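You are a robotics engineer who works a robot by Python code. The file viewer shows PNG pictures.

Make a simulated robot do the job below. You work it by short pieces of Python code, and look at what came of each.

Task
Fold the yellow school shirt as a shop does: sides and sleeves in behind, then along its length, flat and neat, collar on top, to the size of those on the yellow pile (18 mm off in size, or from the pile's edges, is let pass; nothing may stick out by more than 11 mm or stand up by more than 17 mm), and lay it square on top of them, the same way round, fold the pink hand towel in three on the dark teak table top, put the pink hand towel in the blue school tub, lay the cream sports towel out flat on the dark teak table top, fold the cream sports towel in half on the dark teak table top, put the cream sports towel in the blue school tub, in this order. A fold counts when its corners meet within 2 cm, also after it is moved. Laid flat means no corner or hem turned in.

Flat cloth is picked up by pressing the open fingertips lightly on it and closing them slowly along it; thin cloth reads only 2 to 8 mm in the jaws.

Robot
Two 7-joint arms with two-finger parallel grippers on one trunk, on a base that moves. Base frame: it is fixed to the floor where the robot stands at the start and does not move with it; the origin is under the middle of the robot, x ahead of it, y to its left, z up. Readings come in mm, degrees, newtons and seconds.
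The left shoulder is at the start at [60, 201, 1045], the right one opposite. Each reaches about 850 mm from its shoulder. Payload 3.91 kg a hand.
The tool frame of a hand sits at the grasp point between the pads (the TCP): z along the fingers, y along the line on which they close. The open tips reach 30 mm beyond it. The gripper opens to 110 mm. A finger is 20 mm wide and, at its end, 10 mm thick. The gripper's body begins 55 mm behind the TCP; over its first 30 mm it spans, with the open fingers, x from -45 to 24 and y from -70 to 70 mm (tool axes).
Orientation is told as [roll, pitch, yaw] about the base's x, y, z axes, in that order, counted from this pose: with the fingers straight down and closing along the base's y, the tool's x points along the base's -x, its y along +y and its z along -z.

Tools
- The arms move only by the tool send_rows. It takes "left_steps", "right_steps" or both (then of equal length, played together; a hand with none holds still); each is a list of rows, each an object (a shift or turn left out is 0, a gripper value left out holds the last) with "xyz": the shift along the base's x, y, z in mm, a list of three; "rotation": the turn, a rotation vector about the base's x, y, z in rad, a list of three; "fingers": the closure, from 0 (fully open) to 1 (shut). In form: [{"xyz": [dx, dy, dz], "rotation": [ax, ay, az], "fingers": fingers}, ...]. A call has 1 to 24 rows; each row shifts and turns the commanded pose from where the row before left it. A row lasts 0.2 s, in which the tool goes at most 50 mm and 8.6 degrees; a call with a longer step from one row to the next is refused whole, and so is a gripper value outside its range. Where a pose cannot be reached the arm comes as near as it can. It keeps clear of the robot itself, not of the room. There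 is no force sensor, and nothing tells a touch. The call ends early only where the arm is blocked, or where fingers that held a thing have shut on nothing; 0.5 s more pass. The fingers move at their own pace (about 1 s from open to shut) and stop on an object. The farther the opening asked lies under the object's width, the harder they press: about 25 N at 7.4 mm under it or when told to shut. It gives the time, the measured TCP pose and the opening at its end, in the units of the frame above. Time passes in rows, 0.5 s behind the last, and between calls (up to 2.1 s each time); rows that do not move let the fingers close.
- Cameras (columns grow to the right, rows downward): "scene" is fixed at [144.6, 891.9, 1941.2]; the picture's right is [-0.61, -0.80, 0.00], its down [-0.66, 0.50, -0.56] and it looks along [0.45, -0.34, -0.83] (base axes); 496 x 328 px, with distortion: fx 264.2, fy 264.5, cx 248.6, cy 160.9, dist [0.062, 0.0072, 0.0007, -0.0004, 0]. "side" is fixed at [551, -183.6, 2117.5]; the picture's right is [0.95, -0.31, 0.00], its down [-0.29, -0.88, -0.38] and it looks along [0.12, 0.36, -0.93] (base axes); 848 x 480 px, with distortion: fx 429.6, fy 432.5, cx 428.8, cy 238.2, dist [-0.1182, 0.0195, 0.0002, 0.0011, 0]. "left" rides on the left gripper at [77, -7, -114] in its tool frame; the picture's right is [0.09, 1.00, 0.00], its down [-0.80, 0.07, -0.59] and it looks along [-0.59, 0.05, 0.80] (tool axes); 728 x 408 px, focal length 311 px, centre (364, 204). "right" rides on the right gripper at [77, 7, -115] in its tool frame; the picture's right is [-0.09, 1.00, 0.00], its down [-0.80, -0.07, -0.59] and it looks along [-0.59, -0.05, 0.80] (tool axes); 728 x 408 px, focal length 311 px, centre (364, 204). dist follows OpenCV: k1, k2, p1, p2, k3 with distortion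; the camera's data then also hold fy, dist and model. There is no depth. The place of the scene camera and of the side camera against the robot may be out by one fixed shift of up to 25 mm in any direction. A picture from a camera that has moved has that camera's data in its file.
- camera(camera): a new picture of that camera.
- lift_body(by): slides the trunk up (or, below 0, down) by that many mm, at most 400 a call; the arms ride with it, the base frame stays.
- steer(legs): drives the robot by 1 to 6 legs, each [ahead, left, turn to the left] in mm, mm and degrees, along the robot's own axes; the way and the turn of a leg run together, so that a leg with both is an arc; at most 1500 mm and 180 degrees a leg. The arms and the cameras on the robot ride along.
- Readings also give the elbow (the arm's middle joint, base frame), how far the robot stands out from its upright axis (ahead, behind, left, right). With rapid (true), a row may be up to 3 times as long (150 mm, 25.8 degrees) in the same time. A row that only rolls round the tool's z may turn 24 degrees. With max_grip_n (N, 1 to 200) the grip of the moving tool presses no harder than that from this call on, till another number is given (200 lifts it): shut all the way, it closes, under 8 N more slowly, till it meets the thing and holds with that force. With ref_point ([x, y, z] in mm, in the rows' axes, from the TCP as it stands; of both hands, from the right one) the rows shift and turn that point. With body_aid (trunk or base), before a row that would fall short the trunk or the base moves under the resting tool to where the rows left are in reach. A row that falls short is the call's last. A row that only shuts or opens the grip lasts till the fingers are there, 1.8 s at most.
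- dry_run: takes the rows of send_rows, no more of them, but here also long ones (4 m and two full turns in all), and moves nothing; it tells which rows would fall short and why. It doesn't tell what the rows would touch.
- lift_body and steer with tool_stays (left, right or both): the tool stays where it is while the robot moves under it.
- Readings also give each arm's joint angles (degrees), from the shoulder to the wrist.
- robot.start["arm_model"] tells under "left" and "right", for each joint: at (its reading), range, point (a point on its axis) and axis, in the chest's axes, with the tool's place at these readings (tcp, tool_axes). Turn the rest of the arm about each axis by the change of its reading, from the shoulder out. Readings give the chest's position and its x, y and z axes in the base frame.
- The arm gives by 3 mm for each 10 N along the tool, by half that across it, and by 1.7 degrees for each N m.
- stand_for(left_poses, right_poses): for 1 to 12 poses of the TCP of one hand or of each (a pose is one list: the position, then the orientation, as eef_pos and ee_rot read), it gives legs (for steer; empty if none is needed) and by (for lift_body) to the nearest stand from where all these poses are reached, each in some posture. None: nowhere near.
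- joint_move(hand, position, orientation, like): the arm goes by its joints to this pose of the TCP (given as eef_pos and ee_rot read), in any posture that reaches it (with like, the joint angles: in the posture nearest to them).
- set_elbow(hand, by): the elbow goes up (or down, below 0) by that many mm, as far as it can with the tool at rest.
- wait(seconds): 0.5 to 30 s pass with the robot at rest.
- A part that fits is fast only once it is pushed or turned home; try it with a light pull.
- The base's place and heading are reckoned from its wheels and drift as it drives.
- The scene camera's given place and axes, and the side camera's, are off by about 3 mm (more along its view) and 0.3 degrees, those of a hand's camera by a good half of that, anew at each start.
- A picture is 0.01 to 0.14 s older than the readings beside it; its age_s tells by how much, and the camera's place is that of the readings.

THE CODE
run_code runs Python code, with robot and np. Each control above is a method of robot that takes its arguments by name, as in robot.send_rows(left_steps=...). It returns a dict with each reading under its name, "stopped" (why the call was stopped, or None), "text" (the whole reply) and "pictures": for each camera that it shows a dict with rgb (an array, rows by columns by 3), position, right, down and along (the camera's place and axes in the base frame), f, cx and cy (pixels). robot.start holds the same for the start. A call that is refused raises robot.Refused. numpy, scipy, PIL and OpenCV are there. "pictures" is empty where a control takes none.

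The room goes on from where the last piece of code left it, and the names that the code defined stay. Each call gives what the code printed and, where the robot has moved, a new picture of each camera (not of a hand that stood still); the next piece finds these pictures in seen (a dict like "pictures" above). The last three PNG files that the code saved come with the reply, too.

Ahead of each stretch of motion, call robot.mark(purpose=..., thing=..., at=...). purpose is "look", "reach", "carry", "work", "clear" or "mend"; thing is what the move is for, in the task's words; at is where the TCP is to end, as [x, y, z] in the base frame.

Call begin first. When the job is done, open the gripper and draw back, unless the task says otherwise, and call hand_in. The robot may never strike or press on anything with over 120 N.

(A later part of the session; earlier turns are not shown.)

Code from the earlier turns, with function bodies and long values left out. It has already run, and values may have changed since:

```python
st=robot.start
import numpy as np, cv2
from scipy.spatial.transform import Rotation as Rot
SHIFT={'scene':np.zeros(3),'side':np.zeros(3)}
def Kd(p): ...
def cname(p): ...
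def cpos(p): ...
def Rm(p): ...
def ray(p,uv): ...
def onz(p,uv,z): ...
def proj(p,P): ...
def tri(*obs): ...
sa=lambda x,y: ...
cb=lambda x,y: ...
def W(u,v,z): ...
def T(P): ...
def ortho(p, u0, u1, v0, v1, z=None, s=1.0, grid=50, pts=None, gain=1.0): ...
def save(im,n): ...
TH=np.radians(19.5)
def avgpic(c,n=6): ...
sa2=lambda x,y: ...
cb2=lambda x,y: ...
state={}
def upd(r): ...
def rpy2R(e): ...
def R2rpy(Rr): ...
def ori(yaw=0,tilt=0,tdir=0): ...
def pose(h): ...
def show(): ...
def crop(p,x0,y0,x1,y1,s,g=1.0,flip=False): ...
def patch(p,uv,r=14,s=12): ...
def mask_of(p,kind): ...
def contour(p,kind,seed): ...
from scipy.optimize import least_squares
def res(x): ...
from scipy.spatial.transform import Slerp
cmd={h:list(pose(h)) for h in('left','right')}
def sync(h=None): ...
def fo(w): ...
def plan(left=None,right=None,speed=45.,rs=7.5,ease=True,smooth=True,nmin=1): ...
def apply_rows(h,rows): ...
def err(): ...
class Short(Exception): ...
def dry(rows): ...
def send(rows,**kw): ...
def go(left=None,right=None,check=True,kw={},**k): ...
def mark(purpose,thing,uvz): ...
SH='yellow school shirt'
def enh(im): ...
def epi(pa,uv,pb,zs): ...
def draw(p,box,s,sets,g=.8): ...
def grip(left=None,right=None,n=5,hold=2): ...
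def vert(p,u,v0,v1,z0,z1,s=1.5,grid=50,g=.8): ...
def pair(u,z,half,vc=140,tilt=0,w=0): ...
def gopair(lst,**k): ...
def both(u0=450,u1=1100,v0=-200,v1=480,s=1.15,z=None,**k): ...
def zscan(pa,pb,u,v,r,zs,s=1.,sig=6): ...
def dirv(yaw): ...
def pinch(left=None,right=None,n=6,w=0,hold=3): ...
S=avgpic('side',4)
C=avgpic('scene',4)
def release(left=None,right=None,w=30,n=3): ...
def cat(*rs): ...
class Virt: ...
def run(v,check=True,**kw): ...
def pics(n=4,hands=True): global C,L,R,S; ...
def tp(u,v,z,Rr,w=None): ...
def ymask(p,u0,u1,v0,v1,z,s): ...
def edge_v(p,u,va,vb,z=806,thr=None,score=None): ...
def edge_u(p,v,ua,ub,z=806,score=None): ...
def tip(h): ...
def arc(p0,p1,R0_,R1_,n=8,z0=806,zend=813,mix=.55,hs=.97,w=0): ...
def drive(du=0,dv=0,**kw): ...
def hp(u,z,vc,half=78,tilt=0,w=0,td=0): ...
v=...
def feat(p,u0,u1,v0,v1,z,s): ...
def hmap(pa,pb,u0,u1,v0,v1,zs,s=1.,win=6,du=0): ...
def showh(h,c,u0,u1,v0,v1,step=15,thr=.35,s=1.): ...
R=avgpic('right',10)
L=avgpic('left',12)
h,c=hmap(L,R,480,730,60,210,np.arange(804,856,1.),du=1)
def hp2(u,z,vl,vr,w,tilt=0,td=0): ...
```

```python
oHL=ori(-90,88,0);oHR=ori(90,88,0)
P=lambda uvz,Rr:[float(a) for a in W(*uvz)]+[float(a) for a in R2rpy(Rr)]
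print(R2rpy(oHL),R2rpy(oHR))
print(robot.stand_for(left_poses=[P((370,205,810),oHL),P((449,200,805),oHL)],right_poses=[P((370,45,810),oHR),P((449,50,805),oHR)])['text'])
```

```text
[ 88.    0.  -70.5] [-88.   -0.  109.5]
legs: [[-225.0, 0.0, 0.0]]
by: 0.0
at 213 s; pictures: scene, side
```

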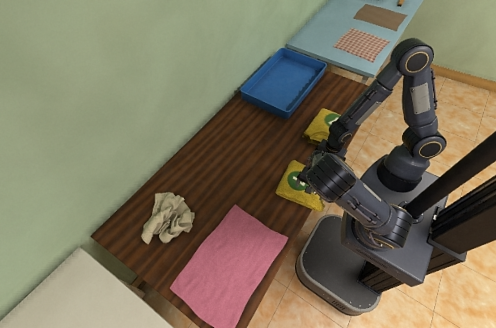

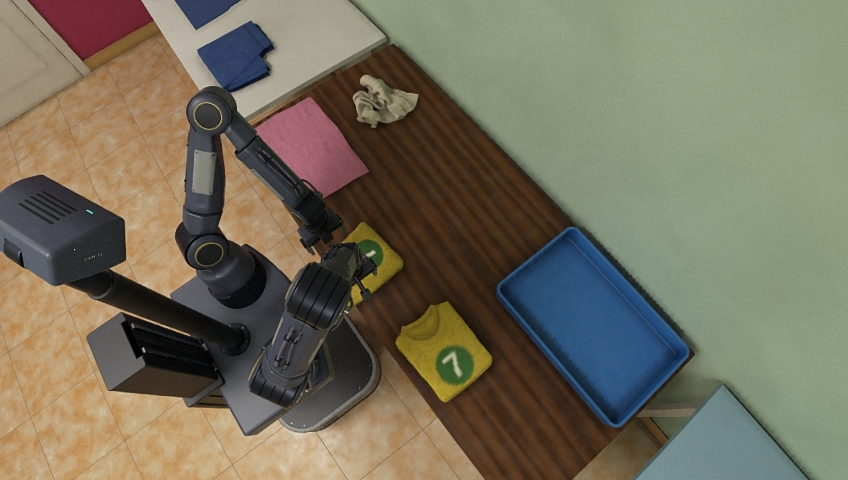

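```python
mark('reach',SH,(365,45,815))
drive(-250,10);show()
rows=plan(left=[((345,210,900),ori(-90,45,0),80),((365,205,815),oHL,70)],right=[((345,45,900),ori(90,45,0),80),((365,45,815),oHR,70)],speed=40)
print(dry(rows)['text'])
pics(6,False);save(both(u0=400,u1=760,v0=-50,v1=320,s=2.1,z=820),'a.png')
```

```text
left uvz [274.1 223.5 943.9] fing [-0.  0. -1.] close [ 1.    0.01 -0.  ] w 99.7 q [  5.  38.  29. 128. -60.  43. -16.] elb [ 210.  426. 1379.]
right uvz [275.   56.4 945.5] fing [-0.    0.01 -1.  ] close [-1.   -0.01  0.  ] w 100.4 q [-28.  38.  -1. 124. -34.  31. -33.] elb [ 186.  -84. 1417.]
base [-59. 116.] 19.1 chest z 1134.4 t 215.2
left hand would fall short: row 8, 9, 10, 11 (row 8: the arm would meet the other arm; short by 7.0 mm and 4.0 degrees; another posture of the arm reaches the last pose; with body_aid the robot looks for a place from which the rows are in reach)
right hand would fall short: row 11 (row 11: the arm would meet the other arm; short by 9.0 mm and 4.0 degrees; another posture of the arm reaches the last pose; with body_aid the robot looks for a place from which the rows are in reach)
at 215 s; pictures: scene, right, left, side, a.png
```

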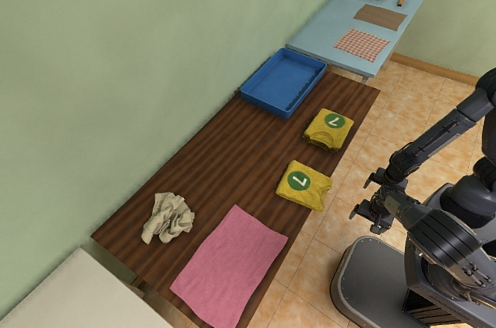

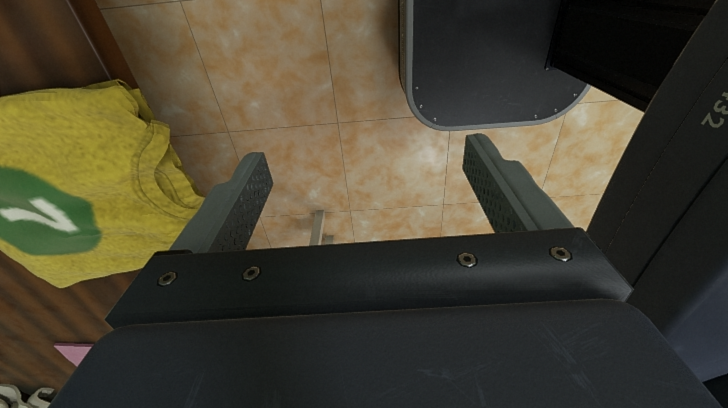

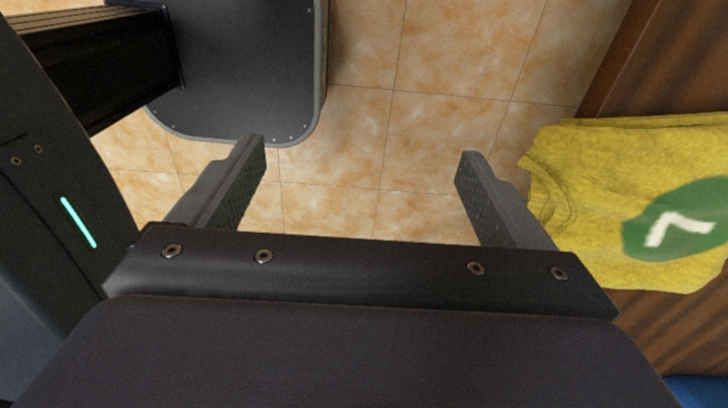

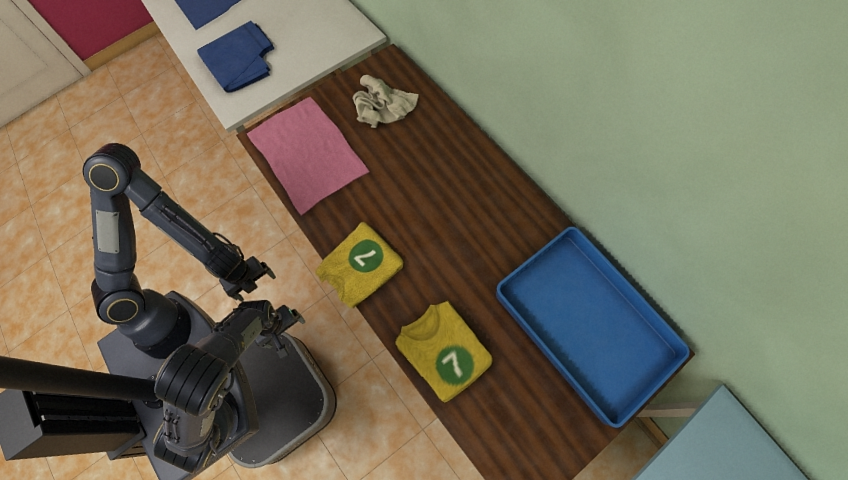

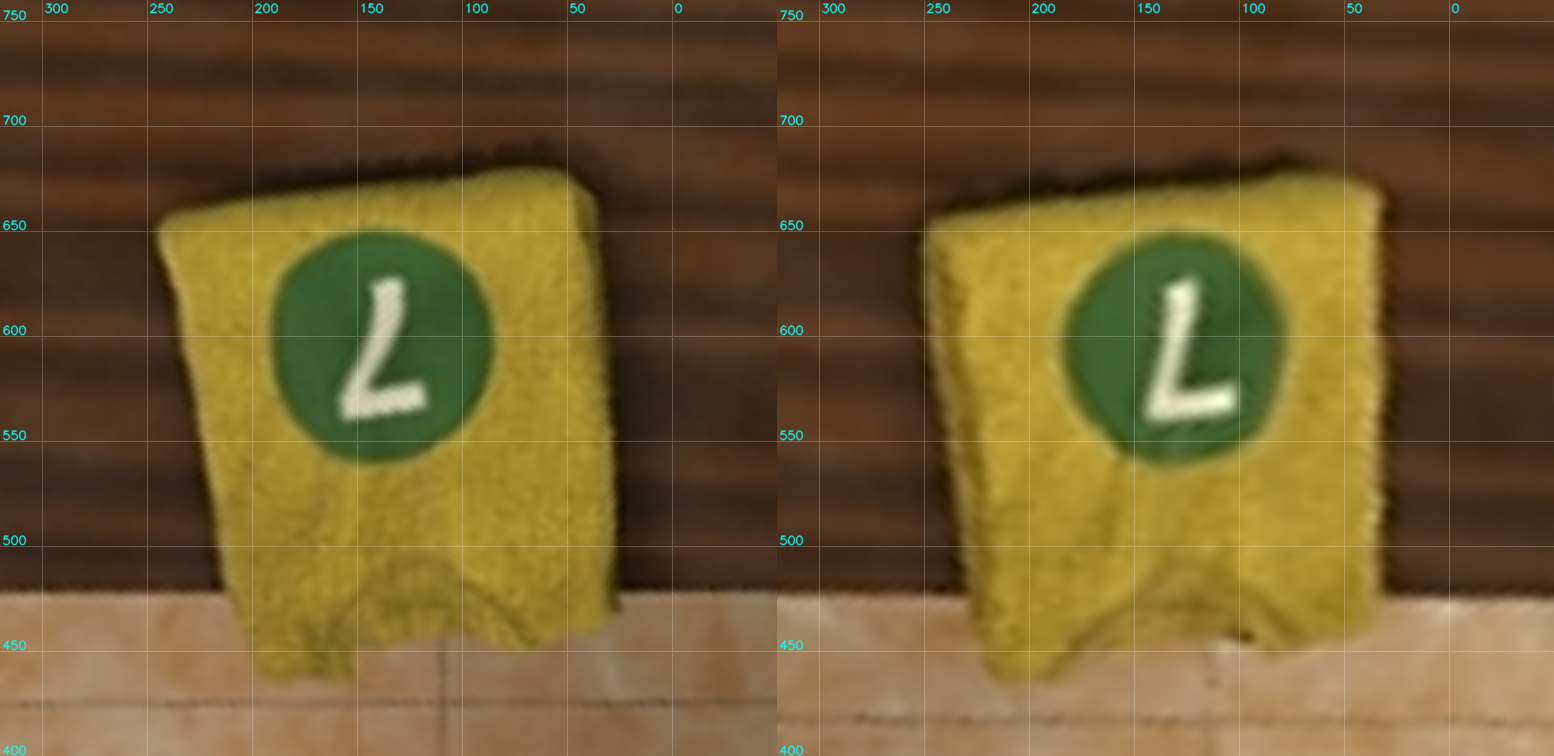

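```python
def oH(side,az,el=2):
    """level hand pointing to azimuth az, el degrees below level; closing vertical; camera on the outer side"""
    return ori((-90 if side=='left' else 90)+az,90-el,az)
oHL=oH('left',-7);oHR=oH('right',20)
rows=plan(left=[((345,220,900),oH('left',-5,45),80),((362,205,815),oHL,70)],right=[((345,30,900),oH('right',12,45),80),((372,22,815),oHR,70)],speed=40)
t=dry(rows)['text'];print(t)
if 'every row' in t:
    send(rows);show();print(err());pics(6)
    save(np.hstack([np.rot90(crop(L,130,0,600,240,3,.7),1),np.rot90(crop(R,130,0,600,240,3,.7),-1)]),'a.png')
```

```text
left hand would fall short: row 9, 10, 11, 12, 13, 14 (row 9: the arm would meet the other arm; short by 7.0 mm and 4.0 degrees; another posture of the arm reaches the last pose; with body_aid the robot looks for a place from which the rows are in reach)
at 215 s; pictures: scene, side
```

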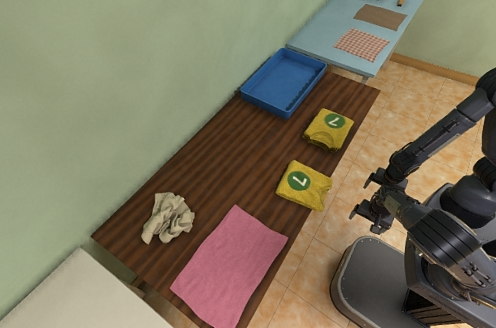

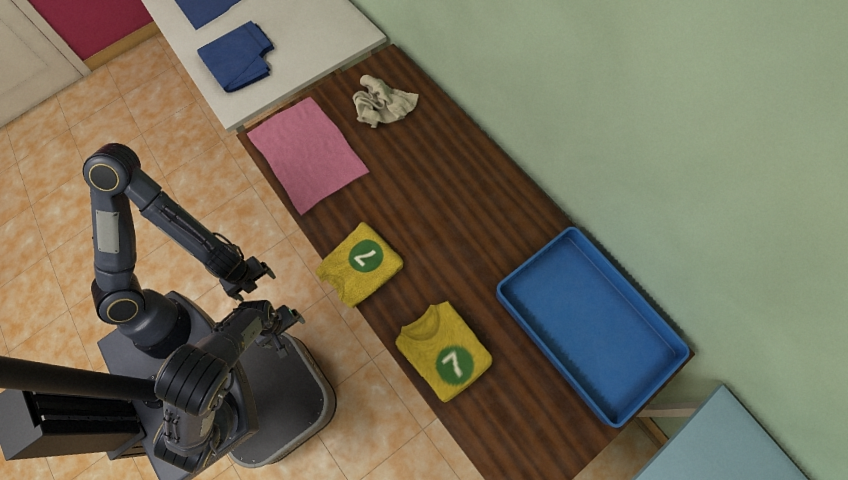

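```python
AM=st['arm_model']
def FK(h,q,base=None):
    m=AM[h];Rr=np.eye(3);t=np.zeros(3);pts=[]
    for i in range(7):
        a=np.array(m['axis'][i]);a=a/np.linalg.norm(a);p=np.array(m['point'][i]);pts.append(Rr@p+t)
        Ri=Rot.from_rotvec(a*np.radians(q[i]-m['at'][i])).as_matrix()
        t=Rr@(p-Ri@p)+t;Rr=Rr@Ri
    tcp=Rr@np.array(m['tcp'])+t;ax=Rr@np.array(m['tool_axes']).T
    if base is None: c=np.array(state['chest position']);A=np.array(state['chest axes']).T
    else: c=W(base[0],base[1],base[2]);A=Rot.from_euler('z',TH+np.radians(base[3] if len(base)>3 else 0)).as_matrix()
    return A@tcp+c,A@ax,np.array(pts)@A.T+c
def IK(h,uvz,Rr,q0,base=None,wn=.02):
    lo,hi=np.array(AM[h]['range']).T;p=W(*uvz);q0=np.clip(np.array(q0,float),lo+1.1,hi-1.1)
    def f(q):
        t,a,_=FK(h,q,base);return np.r_[t-p,np.degrees(Rot.from_matrix(a@Rr.T).as_rotvec())*4,wn*(q-q0)]
    r=least_squares(f,q0,bounds=(lo+1,hi-1));return r.x,np.linalg.norm(r.fun[:6])
for h in('left','right'):
    print(T(FK(h,state[h+'_joint angles'])[0]).round(),T(pose(h)[0]).round())
def track(h,rows,base=None,q=None):
    q=np.array(state[h+'_joint angles']) if q is None else q;p,Rr=cmd[h][0].copy(),cmd[h][1].copy()
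    for i,r in enumerate(rows):
        p=p+np.array(r.get('xyz',[0,0,0]));Rr=Rot.from_rotvec(r.get('rotation',[0,0,0])).as_matrix()@Rr
        q,e=IK(h,T(p),Rr,q,base);pts=FK(h,q,base)[2]
        if i%3==0 or i==len(rows)-1: print(h,i,q.round(),round(e,1),'elb',T(pts[3]).round(),'wr',T(pts[5]).round())
    return q
track('left',rows['left']);track('right',rows['right'])
print(dry({'left':rows['left']})['text']);print(dry({'right':rows['right']})['text'])
```

```text
[273. 223. 945.] [274. 224. 944.]
[274.  56. 946.] [275.  56. 946.]
left 0 [  4.  38.  27. 129. -65.  40. -12.] 0.0 elb [ 211.  421. 1382.] wr [ 268.  224. 1147.]
left 3 [   3.   43.   24.  135. -113.   41.   26.] 0.0 elb [ 235.  414. 1363.] wr [ 238.  227. 1113.]
left 6 [   8.   59.   22.  138. -151.   68.   49.] 0.0 elb [ 291.  416. 1285.] wr [ 203.  232. 1049.]
left 9 [ -29.   81.  -17.  133. -162.   89.   97.] 0.0 elb [ 297.  183. 1237.] wr [172. 234. 956.]
left 12 [ -25.  103.  -17.  116. -157.  114.  101.] 0.0 elb [ 303.  160. 1108.] wr [159. 231. 841.]
left 13 [ -30.  108.  -20.  113. -150.  114.  107.] 0.0 elb [ 284.  132. 1091.] wr [159. 230. 822.]
right 0 [-31.  39.  -5. 125. -38.  27. -30.] 0.0 elb [ 185.  -75. 1419.] wr [ 269.   52. 1147.]
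right 3 [-61.  54. -44. 133. -40. -12. -26.] 0.0 elb [ 135.   70. 1405.] wr [ 237.   26. 1113.]
right 6 [-67.  80. -52. 138. -13. -51. -37.] 0.0 elb [ 135.  183. 1292.] wr [ 205.    1. 1049.]
right 9 [-60. 103. -44. 133.  15. -82. -41.] 0.0 elb [ 168.  209. 1161.] wr [183. -26. 956.]
right 12 [ -46.  117.  -37.  116.   32. -106.  -50.] 0.0 elb [ 214.  169. 1064.] wr [179. -46. 841.]
right 13 [ -41.  117.  -36.  113.   30. -111.  -55.] 0.0 elb [ 233.  150. 1057.] wr [179. -48. 822.]
left hand would fall short: row 12, 13, 14 (row 12: the arm would meet the robot's body; short by 14.0 mm and 6.0 degrees; another posture of the arm reaches the last pose; with body_aid the robot looks for a place from which the rows are in reach)
right hand would fall short: row 13, 14 (row 13: the arm would meet the other arm; short by 16.0 mm and 7.0 degrees; another posture of the arm reaches the last pose; with body_aid the robot looks for a place from which the rows are in reach)
at 215 s; pictures: scene, side
```

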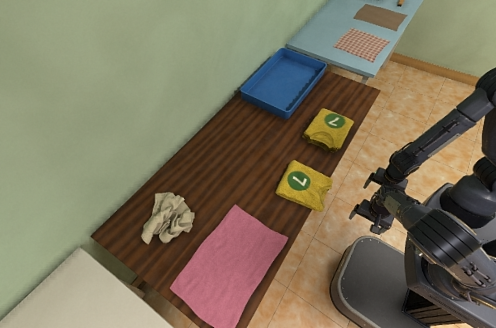

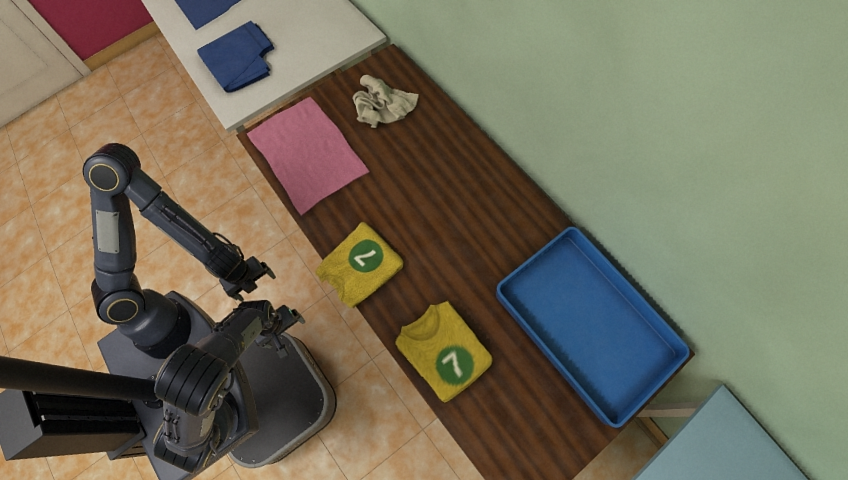

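```python
def sim(h,wps,base,q,n=6,wn=.05,pref=None,verbose=True):
    out=[]
    for (a,Ra),(b,Rb) in zip(wps[:-1],wps[1:]):
        sl=Slerp([0,1],Rot.from_matrix([Ra,Rb]))
        for t in np.arange(1,n+1)/n:
            q0=q if pref is None else q+.25*(pref-q)
            q,e=IK(h,np.array(a)*(1-t)+np.array(b)*t,sl(t).as_matrix(),q0,base,wn)
        pts=FK(h,q,base)[2]
        if verbose: print('  ',h,q.round(),round(e,1),'elb',T(pts[3]).round(),'wr',T(pts[5]).round())
    return q
for bu,bz in((-59,880),(-130,935),(-130,850),(-180,900)):
    print(bu,bz);base=(bu,116,bz)
    for h,tg,o in(('left',(362,205,815),oHL),('right',(372,22,815),oHR)):
        p=T(cmd[h][0])+np.array([bu+59,0,bz-1134.4])
        sim(h,[(p,cmd[h][1]),(tg,o),(np.array(tg)+T(o[:,2])*85,o)],base,np.array(state[h+'_joint angles']),n=8,pref=np.array([10,45,20,100,-40,30,0.]) if h=='left' else np.array([-10,45,10,100,-30,30,-40.]))
```

```text
-59 880
   left [ -25.   51.   -3.  146. -163.  101.   78.] 0.4 elb [ 238.  286. 1119.] wr [159. 229. 822.]
   left [ -47.   57.  -34.  131. -163.   79.   98.] 0.4 elb [ 192.  184. 1125.] wr [243. 219. 819.]
   right [-42.  55. -38. 146.  -5. -97. -79.] 0.1 elb [ 206.   23. 1125.] wr [180. -48. 822.]
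   right [-23.  48. -15. 130.  -7. -80. -98.] 0.0 elb [ 232.  -72. 1126.] wr [259. -19. 819.]
-130 935
   left [ -39.   66.  -28.  131. -163.   91.   99.] 0.2 elb [ 168.  178. 1130.] wr [159. 230. 822.]
   left [ -45.   73.  -42.  115. -163.   74.  109.] 0.2 elb [ 156.  133. 1106.] wr [243. 219. 819.]
   right [-30.  63. -32. 130.  -8. -93. -82.] 0.1 elb [ 190.    5. 1129.] wr [180. -48. 822.]
   right [-15.  60. -13. 114. -11. -76. -96.] 0.0 elb [ 210.  -73. 1123.] wr [259. -19. 819.]
-130 850
   left [ -52.   50.  -38.  135. -163.   76.   96.] 4.3 elb [  88.  199. 1125.] wr [158. 225. 822.]
   left [ -56.   62.  -49.  119. -163.   62.  107.] 10.0 elb [  97.  138. 1083.] wr [241. 208. 816.]
   right [-40.  46. -39. 134. -11. -78. -81.] 0.0 elb [ 113.  -20. 1126.] wr [180. -48. 822.]
   right [-21.  45. -14. 117. -10. -65. -96.] 0.0 elb [ 152.  -88. 1104.] wr [259. -19. 819.]
-180 900
   left [ -57.   73.  -52.  125. -163.   73.  119.] 1.3 elb [  57.   97. 1086.] wr [158. 228. 821.]
   left [ -59.   91.  -68.  107. -163.   57.  138.] 3.2 elb [ 55.  44. 996.] wr [242. 217. 816.]
   right [-30.  56. -33. 123. -11. -80. -81.] 0.0 elb [ 120.  -20. 1127.] wr [180. -48. 822.]
   right [-15.  56. -13. 105. -13. -64. -94.] 0.0 elb [ 149.  -82. 1104.] wr [259. -19. 819.]
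at 215 s; pictures: none, as the robot has not moved
```

```python
def best(h,uvz,Rr,base,seeds=40,sign=None):
    lo,hi=np.array(AM[h]['range']).T;rs=np.random.RandomState(0);out=[]
    for k in range(seeds):
        q0=np.array([rs.uniform(-60,60),rs.uniform(20,100),rs.uniform(-70,70),90,rs.uniform(-150,150),rs.uniform(-90,90),rs.uniform(-150,150)])
        q,e=IK(h,uvz,Rr,q0,base,.01)
        if e<.5 and (sign is None or q[5]*sign>0): out.append((min((q-lo).min(),(hi-q).min()),q))
    out.sort(key=lambda x:-x[0]);return out
base=(-200,116,1134)
for h,tg,o in(('left',(362,205,815),oHL),('right',(372,22,815),oHR)):
    for m,q in best(h,tg,o,base,20)[:6]: print(h,round(m),q.round(),T(FK(h,q,base)[2][3]).round())
qL,_=IK('left',(362,205,815),oHL,[5,85,5,90,0,-90,-90],base);qR,_=IK('right',(372,22,815),oHR,[-5,85,-5,90,0,-90,-90],base)
print(qL.round(),qR.round())
for hd,bc in((-45,(209,246)),(-60,(300,330)),(-30,(150,130))):
    print(hd);b2=(bc[0],bc[1],1134,hd)
    for h,q,tg,o,tg2,o2 in(('left',qL,(447,195,815),oHL,(680,-150,862),oH('left',-104,30)),('right',qR,(452,51,815),oHR,(530,-150,862),oH('right',-77,30))):
        # pick pose expressed as carried along with the base
        Rb=Rot.from_euler('z',hd,degrees=True).as_matrix();p=Rb@(np.array(tg)-[-200,116,0])+[bc[0],bc[1],200]
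        oo=Rb@oH(h,-7 if h=='left' else 20,45)
        q1=sim(h,[(tg,o),(np.array(tg)+[0,0,200],oH(h,-7 if h=='left' else 20,45))],base,q,verbose=(hd==-45))
        sim(h,[(p,oo),(np.array(tg2)+[0,-200,230],oH(h,-104 if h=='left' else -77,50)),(tg2,o2)],b2,q1)
```

```text
left 24 [  11.   93.    6.   95.  -17.  -91. -118.] [ 190.  372. 1098.]
left 23 [   5.   92.    0.   95.  -11.  -92. -111.] [ 196.  340. 1112.]
left 22 [   3.   92.   -2.   95.   -8.  -93. -109.] [ 196.  326. 1117.]
left 22 [  26.   96.   20.   95.  -30.  -84. -133.] [ 162.  442. 1051.]
left 10 [-36. 108. -40.  95.  31. -84. -65.] [ 118.  102. 1104.]
left 10 [-37. 108. -40.  95.  31. -84. -65.] [ 117.  101. 1103.]
right 29 [   9.   89.   -4.   93.  -28.  -85. -107.] [ 193. -139. 1120.]
right 29 [   9.   89.   -4.   93.  -28.  -85. -107.] [ 193. -138. 1121.]
right 29 [  18.   89.    6.   93.  -35.  -80. -115.] [ 180. -186. 1102.]
right 22 [  40.   96.   29.   93.  -51.  -62. -134.] [ 116. -277. 1025.]
right 17 [ 48. 101.  37.  93. 124.  54.  39.] [  82. -294.  987.]
right 14 [  51.  104.   41.   93.  -58.  -50. -145.] [  63. -298.  968.]
[  -2.   93.   -7.   95.   -4.  -93. -104.] [ -5.  92. -19.  93. -15. -90. -92.]
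-45
   left [ -35.   54.  -33.   91.   33.    1. -114.] 0.1 elb [  81.  238. 1377.] wr [ 303.  213. 1160.]
   left [ -18.   85.  -15.    3.   24.   68. -136.] 9.1 elb [ 555.   57. 1201.] wr [ 705. -213. 1245.]
   left [  37.   82.   47.   81.  -16.   12. -171.] 0.0 elb [ 726.  299. 1109.] wr [723.  22. 965.]
   right [-20.  50. -13.  89. -16.   2. -87.] 0.0 elb [ 100.  -78. 1371.] wr [ 316.    1. 1160.]
   right [-45.  57. -58.  80.  -1.  31. -47.] 0.0 elb [ 336.   10. 1378.] wr [ 500. -222. 1249.]
   right [-83. 114. -63. 100.  23.  11.  -7.] 0.0 elb [ 372.  272. 1111.] wr [490.  23. 965.]
-60
   left [ -16.   79.  -22.   12.   25.   61. -129.] 0.2 elb [ 609.   72. 1228.] wr [ 712. -222. 1249.]
   left [  40.   79.   44.   92.   -8.   -7. -171.] 0.0 elb [ 823.  271. 1125.] wr [723.  22. 965.]
   right [-36.  57. -43.  67.  -6.  32. -56.] 0.0 elb [ 350.   26. 1364.] wr [ 500. -222. 1249.]
   right [-77. 109. -60. 103.  27.  -9. -24.] 0.0 elb [ 476.  284. 1135.] wr [490.  23. 965.]
-30
   left [ -23.   86.   -8.    3.   21.   74. -145.] 3.2 elb [ 514.   20. 1202.] wr [ 709. -219. 1248.]
   left [  35.   88.   54.   74.  -27.   30. -171.] 0.0 elb [ 634.  299. 1079.] wr [723.  22. 965.]
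   right [-58.  59. -73.  94.   6.  32. -40.] 0.0 elb [ 319.   -5. 1382.] wr [ 500. -222. 1249.]
   right [-87. 115. -63.  96.  23.  31.   3.] 0.0 elb [ 283.  209. 1106.] wr [490.  23. 965.]
at 215 s; pictures: none, as the robot has not moved
```

```python
mark('reach',SH,(372,22,815))
drive(-140,0);show()
rows=plan(left=[((290,230,900),oH('left',-5,45),80),((362,205,815),oHL,70)],right=[((290,25,900),oH('right',12,45),80),((372,22,815),oHR,70)],speed=40)
print(dry(rows)['text'])
track('left',rows['left']);track('right',rows['right'])
```

```text
left uvz [128.3 222.3 944.7] fing [-0.  0. -1.] close [ 1.    0.01 -0.  ] w 99.7 q [  5.  38.  29. 128. -60.  43. -16.] elb [  66.  425. 1379.]
right uvz [129.2  55.4 946.3] fing [-0.    0.01 -1.  ] close [-1.   -0.01  0.  ] w 100.4 q [-28.  38.  -1. 124. -34.  31. -32.] elb [  42.  -86. 1418.]
base [-201.  116.] 19.2 chest z 1134.4 t 216.9
left hand would fall short: row 9, 10, 11, 12, 13, 14 (row 9: joint 5 at its end (1 is at the shoulder); short by 9.0 mm and 3.0 degrees; another posture of the arm reaches the last pose; with body_aid the robot looks for a place from which the rows are in reach)
left 0 [  4.  38.  27. 128. -65.  41. -14.] 0.0 elb [  67.  422. 1380.] wr [ 131.  224. 1148.]
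left 3 [   5.   43.   21.  126. -106.   36.   14.] 0.0 elb [  90.  417. 1360.] wr [ 144.  234. 1113.]
left 6 [  14.   56.   24.  124. -148.   52.   36.] 0.0 elb [ 133.  443. 1287.] wr [ 146.  242. 1049.]
left 9 [ -51.   94.  -47.  115. -163.   60.  129.] 13.2 elb [  73.   63. 1201.] wr [141. 231. 947.]
left 12 [ -43.  110.  -45.   98. -146.   77.  123.] 0.0 elb [  91.   72. 1100.] wr [157. 232. 841.]
left 13 [ -42.  112.  -45.   95. -143.   79.  122.] 0.0 elb [  91.   75. 1085.] wr [159. 230. 822.]
right 0 [-30.  39.  -4. 124. -38.  28. -31.] 0.0 elb [  43.  -79. 1417.] wr [ 132.   50. 1147.]
right 3 [-50.  51. -37. 124. -46.  -5. -26.] 0.0 elb [  28.   29. 1403.] wr [ 143.   21. 1113.]
right 6 [-55.  75. -53. 122. -22. -41. -40.] 0.0 elb [  46.  134. 1309.] wr [ 148.   -4. 1049.]
right 9 [-47.  93. -52. 114.   0. -67. -47.] 0.0 elb [  88.  152. 1202.] wr [156. -28. 956.]
right 12 [-35. 109. -49.  96.  17. -87. -55.] 0.0 elb [ 120.  124. 1096.] wr [176. -46. 841.]
right 13 [-33. 111. -49.  92.  19. -89. -56.] 0.0 elb [ 122.  117. 1080.] wr [179. -48. 822.]
at 217 s; pictures: scene, right, left, side
```

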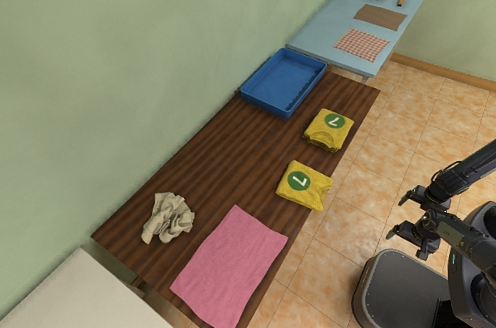

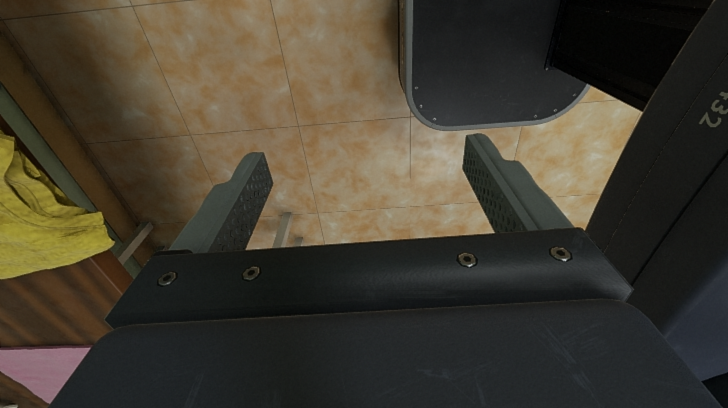

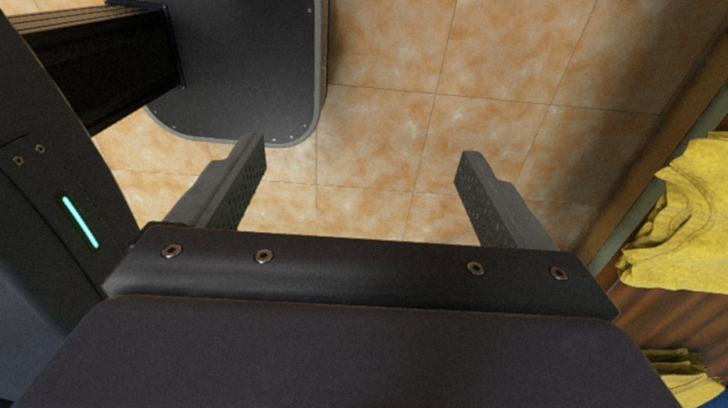

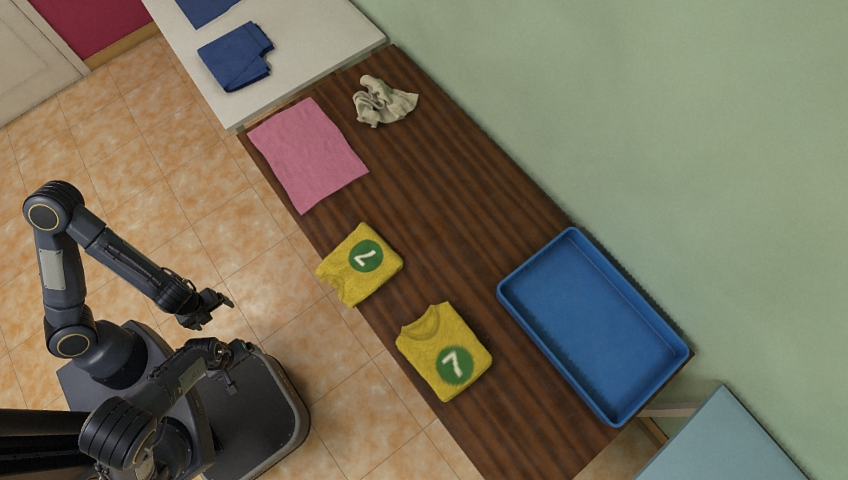

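```python
tgL=(345,207,818);tgR=(355,17,818)
qL,_=IK('left',tgL,oHL,[11,93,6,95,-17,-91,-118]);qR,_=IK('right',tgR,oHR,[9,89,-4,93,-28,-85,-107])
for h,q in(('left',qL),('right',qR)):
    q0=np.array(state[h+'_joint angles']);print(h,q.round())
    for t in np.linspace(0,1,7):
        p,a,pts=FK(h,q0+(q-q0)*t);print('  tip',T(p+30*a[:,2]).round(),'wr',T(pts[5]).round(),'elb',T(pts[3]).round())
```

```text
left [  12.   92.    6.   98.  -17.  -94. -118.]
  tip [127. 222. 915.] wr [ 127.  222. 1150.] elb [  67.  425. 1379.]
  tip [152. 134. 888.] wr [ 153.  222. 1106.] elb [ 106.  420. 1342.]
  tip [203.  74. 876.] wr [ 171.  224. 1055.] elb [ 138.  414. 1300.]
  tip [270.  55. 866.] wr [179. 226. 999.] elb [ 163.  406. 1253.]
  tip [333.  78. 850.] wr [177. 228. 941.] elb [ 181.  397. 1203.]
  tip [372. 133. 831.] wr [164. 230. 882.] elb [ 190.  387. 1151.]
  tip [375. 203. 817.] wr [142. 232. 825.] elb [ 191.  375. 1098.]
right [   9.   89.   -4.   96.  -28.  -87. -108.]
  tip [128.  55. 917.] wr [ 128.   54. 1152.] elb [  42.  -86. 1418.]
  tip [185. 101. 881.] wr [ 158.   42. 1107.] elb [  86.  -81. 1384.]
  tip [245. 129. 854.] wr [ 180.   25. 1055.] elb [ 125.  -84. 1342.]
  tip [303. 134. 837.] wr [ 193.    6. 1000.] elb [ 156.  -94. 1293.]
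  tip [350. 117. 826.] wr [194. -16. 942.] elb [ 179. -108. 1239.]
  tip [379.  79. 820.] wr [184. -36. 883.] elb [ 190. -125. 1182.]
  tip [383.  27. 817.] wr [162. -53. 825.] elb [ 191. -143. 1123.]
at 217 s; pictures: none, as the robot has not moved
```

```python
rows=plan(left=[((165,290,940),ori(-90,12,-60),80),((200,350,930),ori(-90,25,-60),70)],right=[((270,10,900),oH('right',12,45),80),(tgR,oHR,70)],speed=40)
t=dry(rows)['text'];print(t)
if 'every row' in t:
    send(rows);show()
    q0=np.array(state['left_joint angles'])
    for t in np.linspace(0,1,7):
        p,a,pts=FK('left',q0+(qL-q0)*t);print('  tip',T(p+30*a[:,2]).round(),'wr',T(pts[5]).round(),'elb',T(pts[3]).round())
```

```text
every row is in reach
left uvz [200.9 351.2 929.3] fing [ 0.21 -0.37 -0.91] close [0.98 0.04 0.21] w 70.6 q [ 55.  37.  43. 122. -47.  25. -70.] elb [ -25.  566. 1329.]
right uvz [355.2  18.2 819.5] fing [ 0.94  0.35 -0.03] close [-0.03 -0.02 -1.  ] w 70.3 q [-32. 108. -46.  97.  16. -93. -58.] elb [ 130.  109. 1091.]
base [-201.  116.] 19.2 chest z 1132.2 t 220.2
  tip [207. 340. 903.] wr [ 157.  426. 1116.] elb [ -23.  566. 1329.]
  tip [276. 285. 895.] wr [ 178.  406. 1071.] elb [  25.  567. 1290.]
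  tip [333. 249. 884.] wr [ 193.  376. 1023.] elb [  72.  553. 1250.]
  tip [374. 227. 866.] wr [197. 340. 972.] elb [ 116.  524. 1210.]
  tip [394. 215. 843.] wr [190. 301. 921.] elb [ 152.  483. 1171.]
  tip [394. 209. 823.] wr [171. 264. 870.] elb [ 178.  433. 1133.]
  tip [375. 204. 814.] wr [142. 232. 823.] elb [ 191.  376. 1095.]
at 220 s; pictures: scene, right, left, side
```

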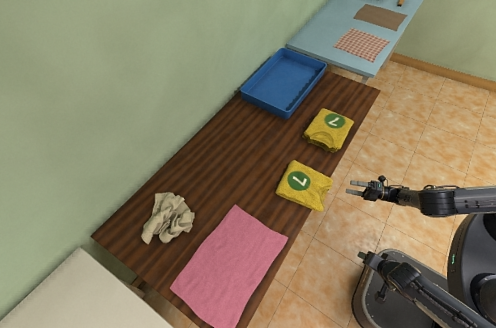

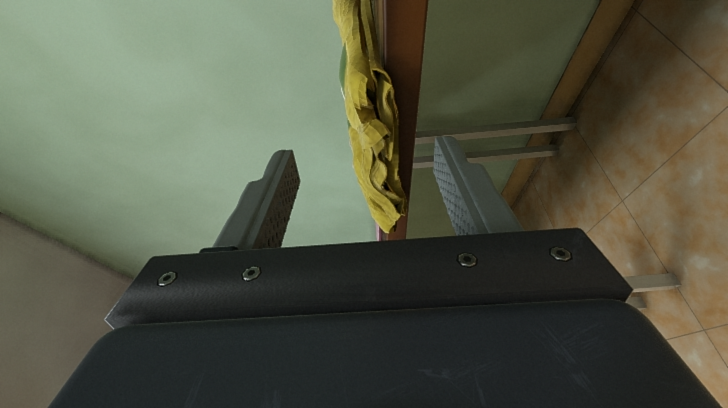

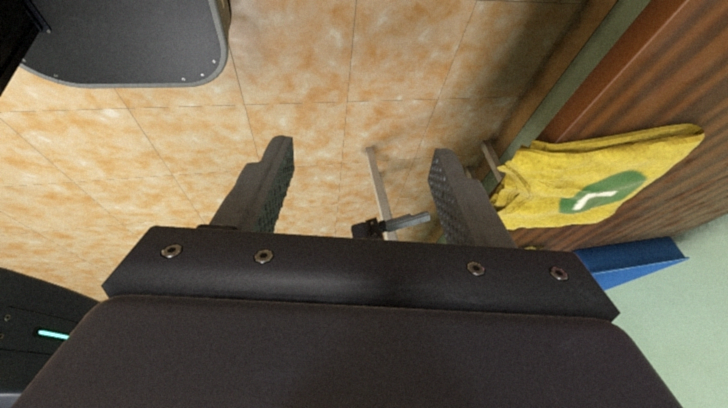

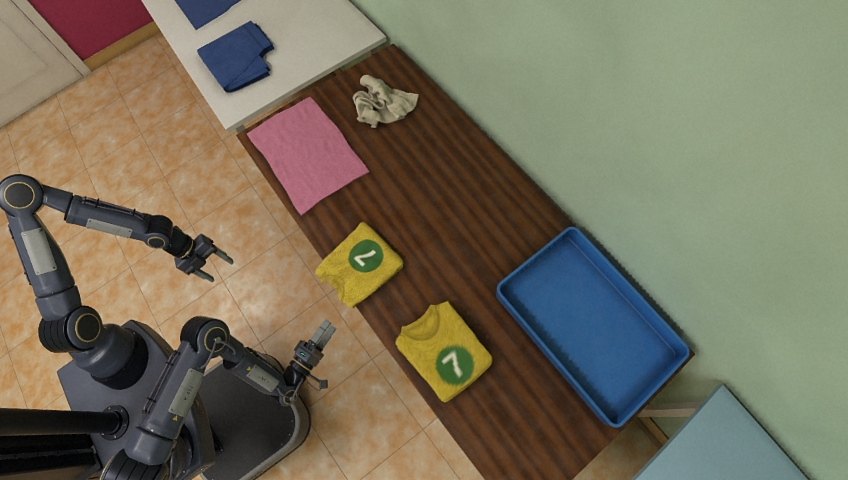

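```python
mark('reach',SH,tgL)
r=upd(robot.joint_move(hand='left',position=[float(a) for a in W(*tgL)],orientation=[float(a) for a in R2rpy(oHL)],like=[float(a) for a in qL]))
sync();show();pics(8);L9,R9=L,R
def front(p,u,v0=0,v1=250,z0=760,z1=860,s=6): return enh(vert(p,u,v0,v1,z0,z1,s,grid=20,g=.7))
save(np.vstack([front(L,452),front(R,452)]),'a.png')
```

```text
left uvz [344.6 206.6 817.8] fing [ 0.99 -0.12 -0.04] close [ 0.04 -0.    1.  ] w 70.6 q [  10.   92.    4.   98.  -15.  -95. -117.] elb [ 192.  366. 1103.]
right uvz [355.4  17.6 819.5] fing [ 0.94  0.35 -0.04] close [-0.03 -0.02 -1.  ] w 70.3 q [-32. 109. -46.  96.  16. -93. -58.] elb [ 130.  109. 1092.]
base [-201.  116.] 19.2 chest z 1134.7 t 223.5
at 223 s; pictures: scene, left, side, a.png
```

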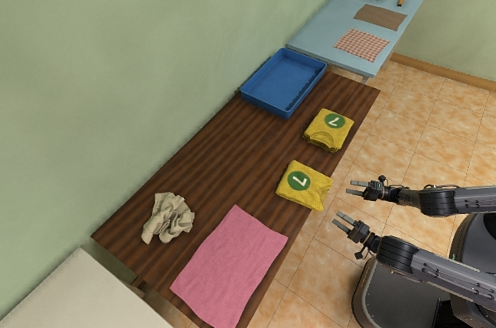

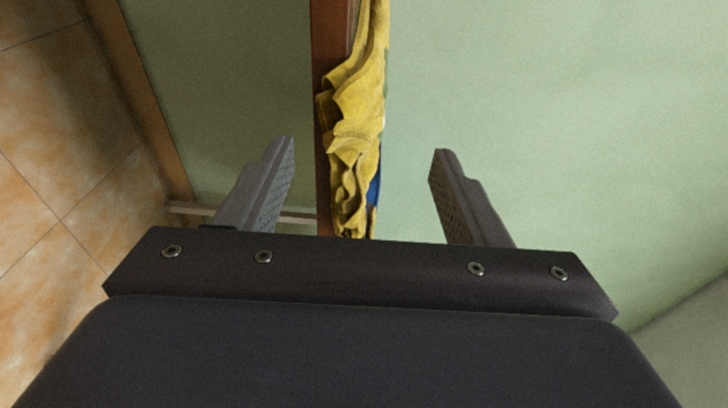

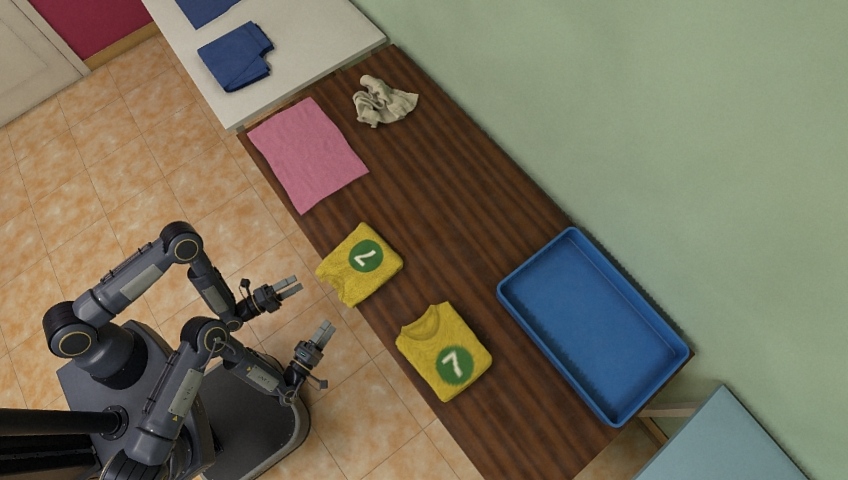

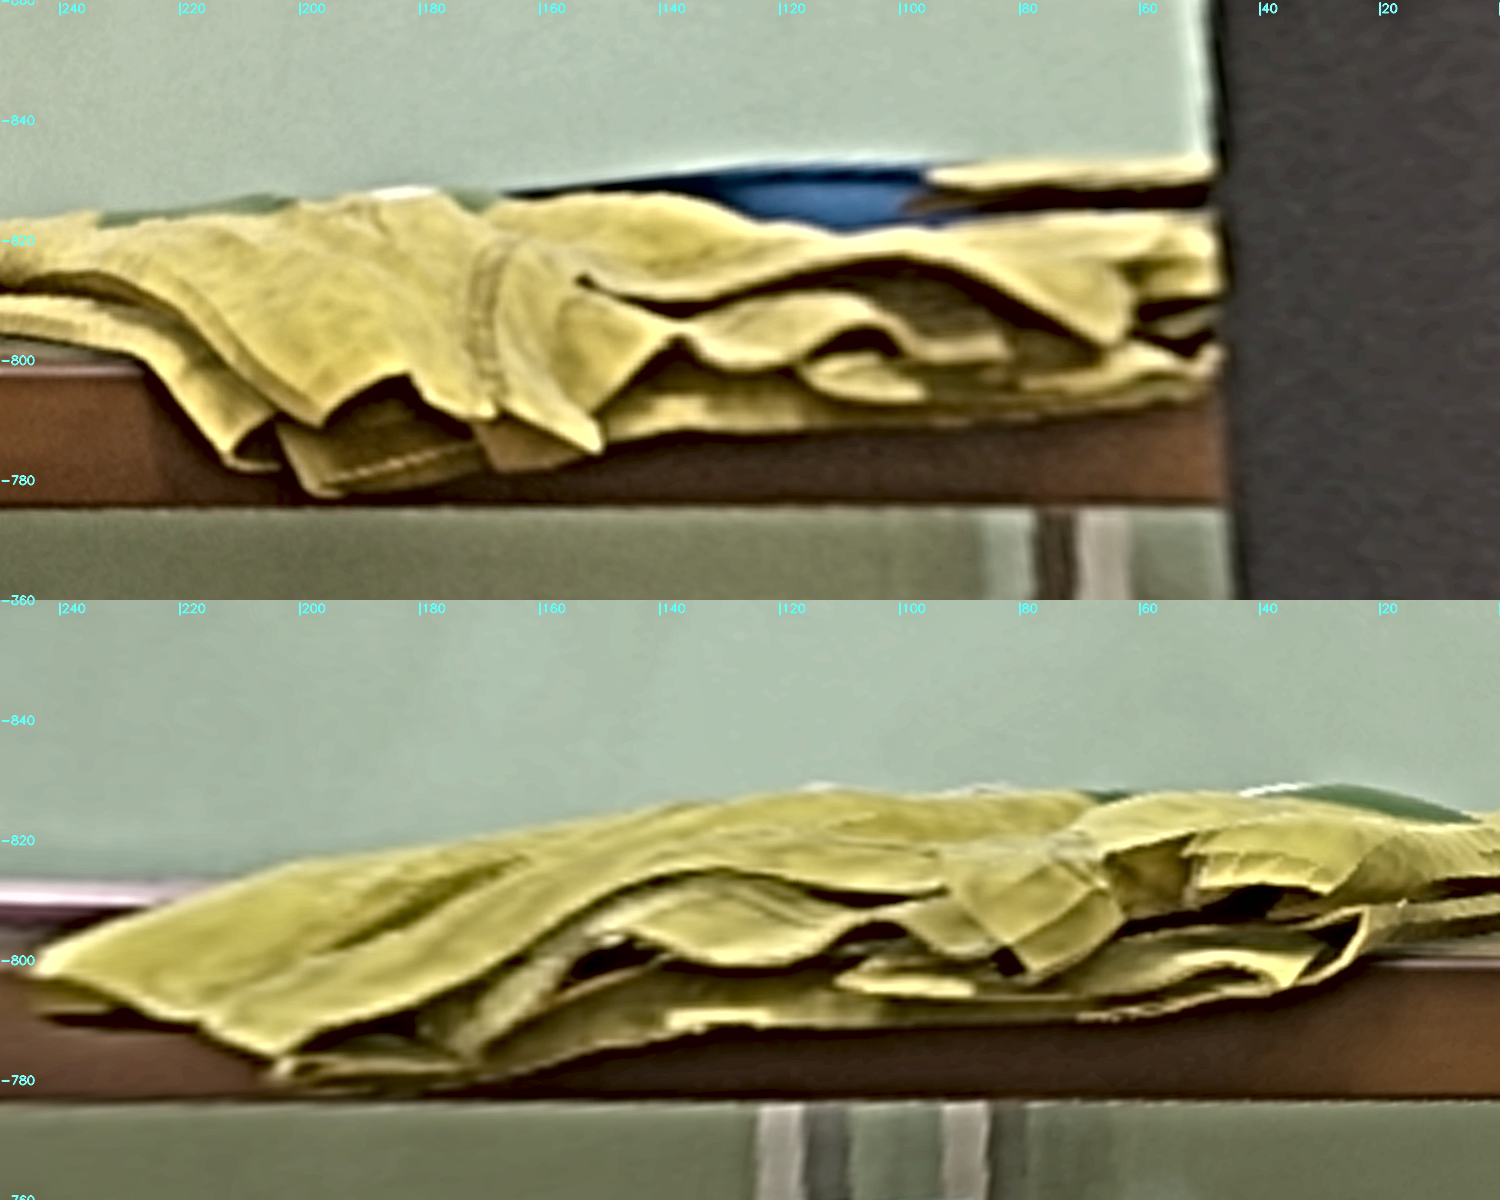

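```python
# where are the fingertips in the fixed cameras, against where the robot reckons them
def fingerpts(h):
    p,Rr=pose(h);w=state[h+'_grip_width']/2;out=[]
    for sy in(-1,1):
        for sx in(-1,1):
            out.append(p+Rr@np.array([10*sx,sy*w,30]));out.append(p+Rr@np.array([10*sx,sy*(w+10),27]))
    return np.array(out)
def overlay(p,hs,r=28,s=10):
    ims=[]
    for h in hs:
        uv=proj(p,fingerpts(h));c=uv.mean(0).astype(int)
        ims.append(draw(p,(c[0]-r,c[1]-r,c[0]+r,c[1]+r),s,[uv[0::2],uv[1::2]]))
    return np.hstack(ims)
save(np.vstack([overlay(S,['left','right'],24,14),overlay(C,['left','right'],16,21)]),'a.png')
pl=lambda p,u,v,z:proj(p,W(u,v,z))
for n,a,b in(('ltip',(149.5,785),(171,783)),('rtip',(64,802),(78,797)),('lcorner',(196,789),(244,797))):
    X,e=tri((L,pl(L,452,*a)),(R,pl(R,452,*b)));print(n,T(X).round(),e)
```

```text
ltip [442. 156. 786.] [0.8, 0.8]
rtip [445.  71. 800.] [2.3, 2.3]
lcorner [432. 206. 795.] [3.8, 3.8]
at 223 s; pictures: a.png
```

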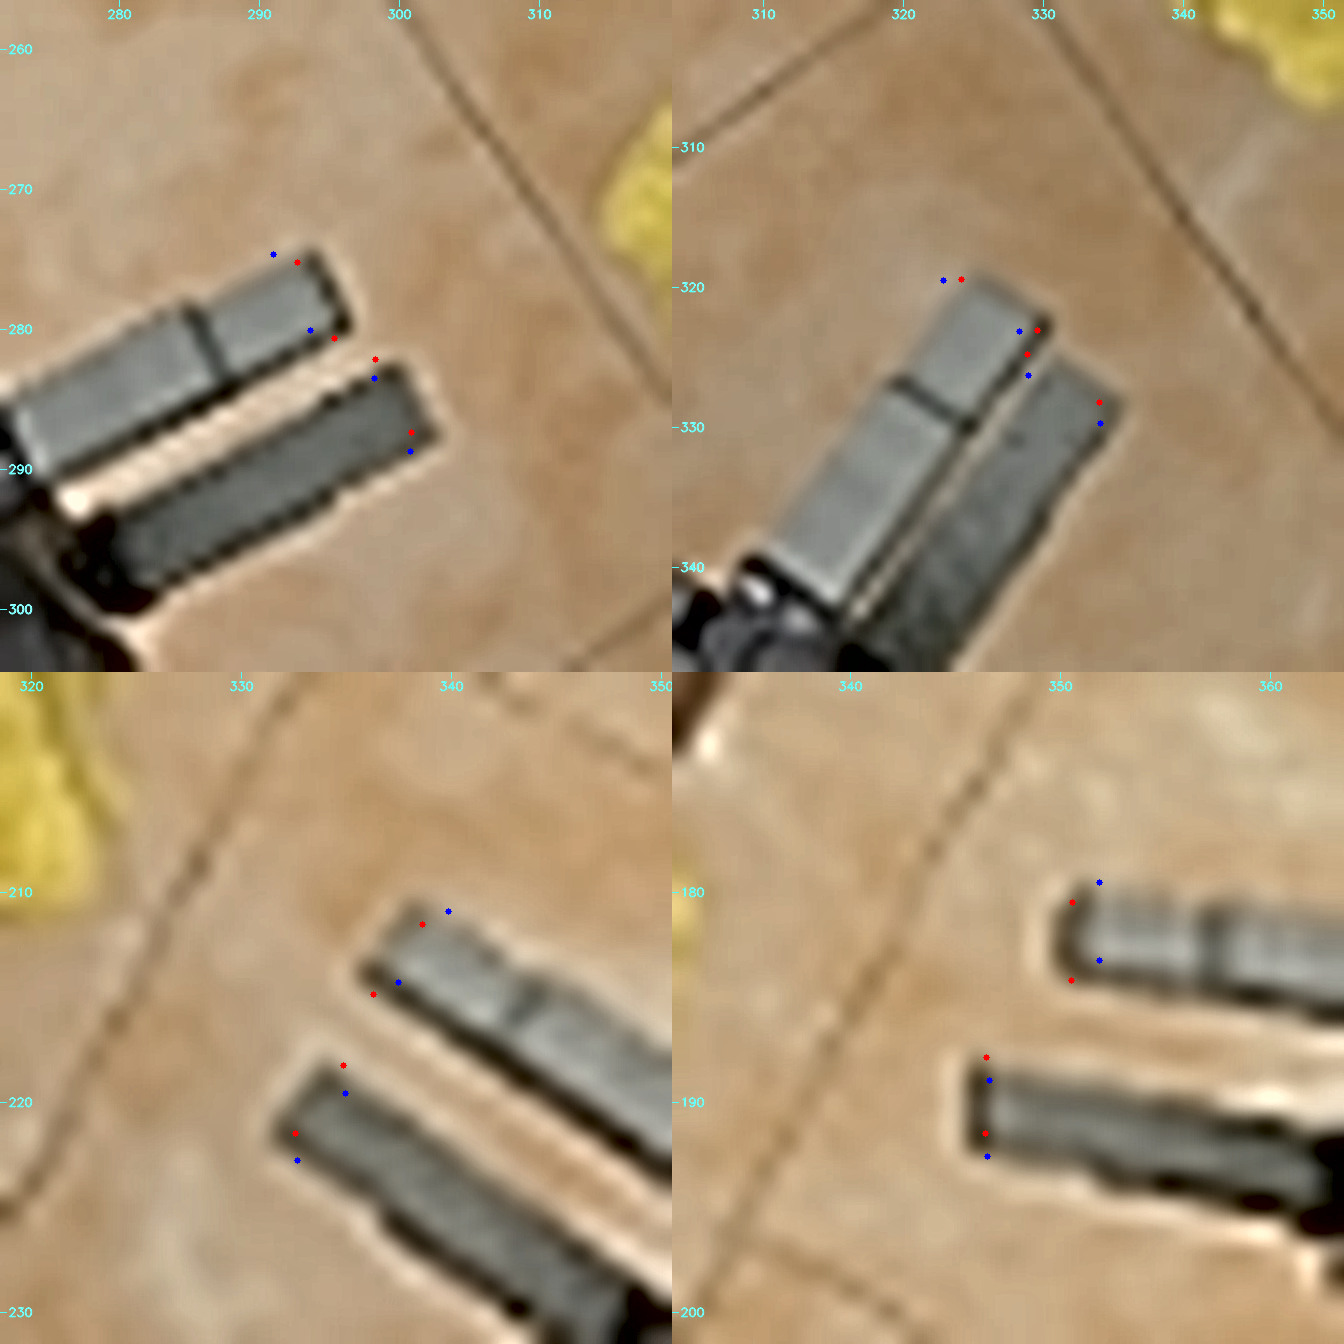

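```python
for k in SHIFT: SHIFT[k]=SHIFT[k]+W(-4,2,0)
oGL=oH('left',-5,-8);oGR=oH('right',18,-8)
mark('reach',SH,tp(468,53,805,oGR)[0])
go(left=[tp(410,198,800,oGL,72),tp(469,193,804,oGL,72)],right=[tp(415,36,802,oGR,72),tp(467,53,805,oGR,72)],speed=22);show();print(err());pics(4)
save(np.vstack([np.rot90(crop(L,240,0,490,240,3,.7),1),np.rot90(crop(R,240,0,490,240,3,.7),-1)]),'a.png')
save(both(u0=380,u1=700,v0=-30,v1=290,s=2.4,z=815),'b.png')
```

```text
left uvz [439.7 195.2 799.6] fing [ 0.99 -0.08  0.14] close [-0.14  0.01  0.99] w 70.6 q [   8.  102.    5.   70.  -17.  -87. -112.] elb [ 187.  335. 1054.]
right uvz [438.5  43.  801. ] fing [0.94 0.31 0.14] close [ 0.13  0.04 -0.99] w 70.3 q [-20. 110. -40.  70.  14. -87. -72.] elb [ 157.   54. 1064.]
base [-201.  116.] 19.2 chest z 1134.2 t 225.1
{'left': ([0.3, -0.4, -0.2], 0.2), 'right': ([-0.2, -0.8, 0.2], 0.3)}
at 225 s; pictures: scene, right, left, side, a.png, b.png
```

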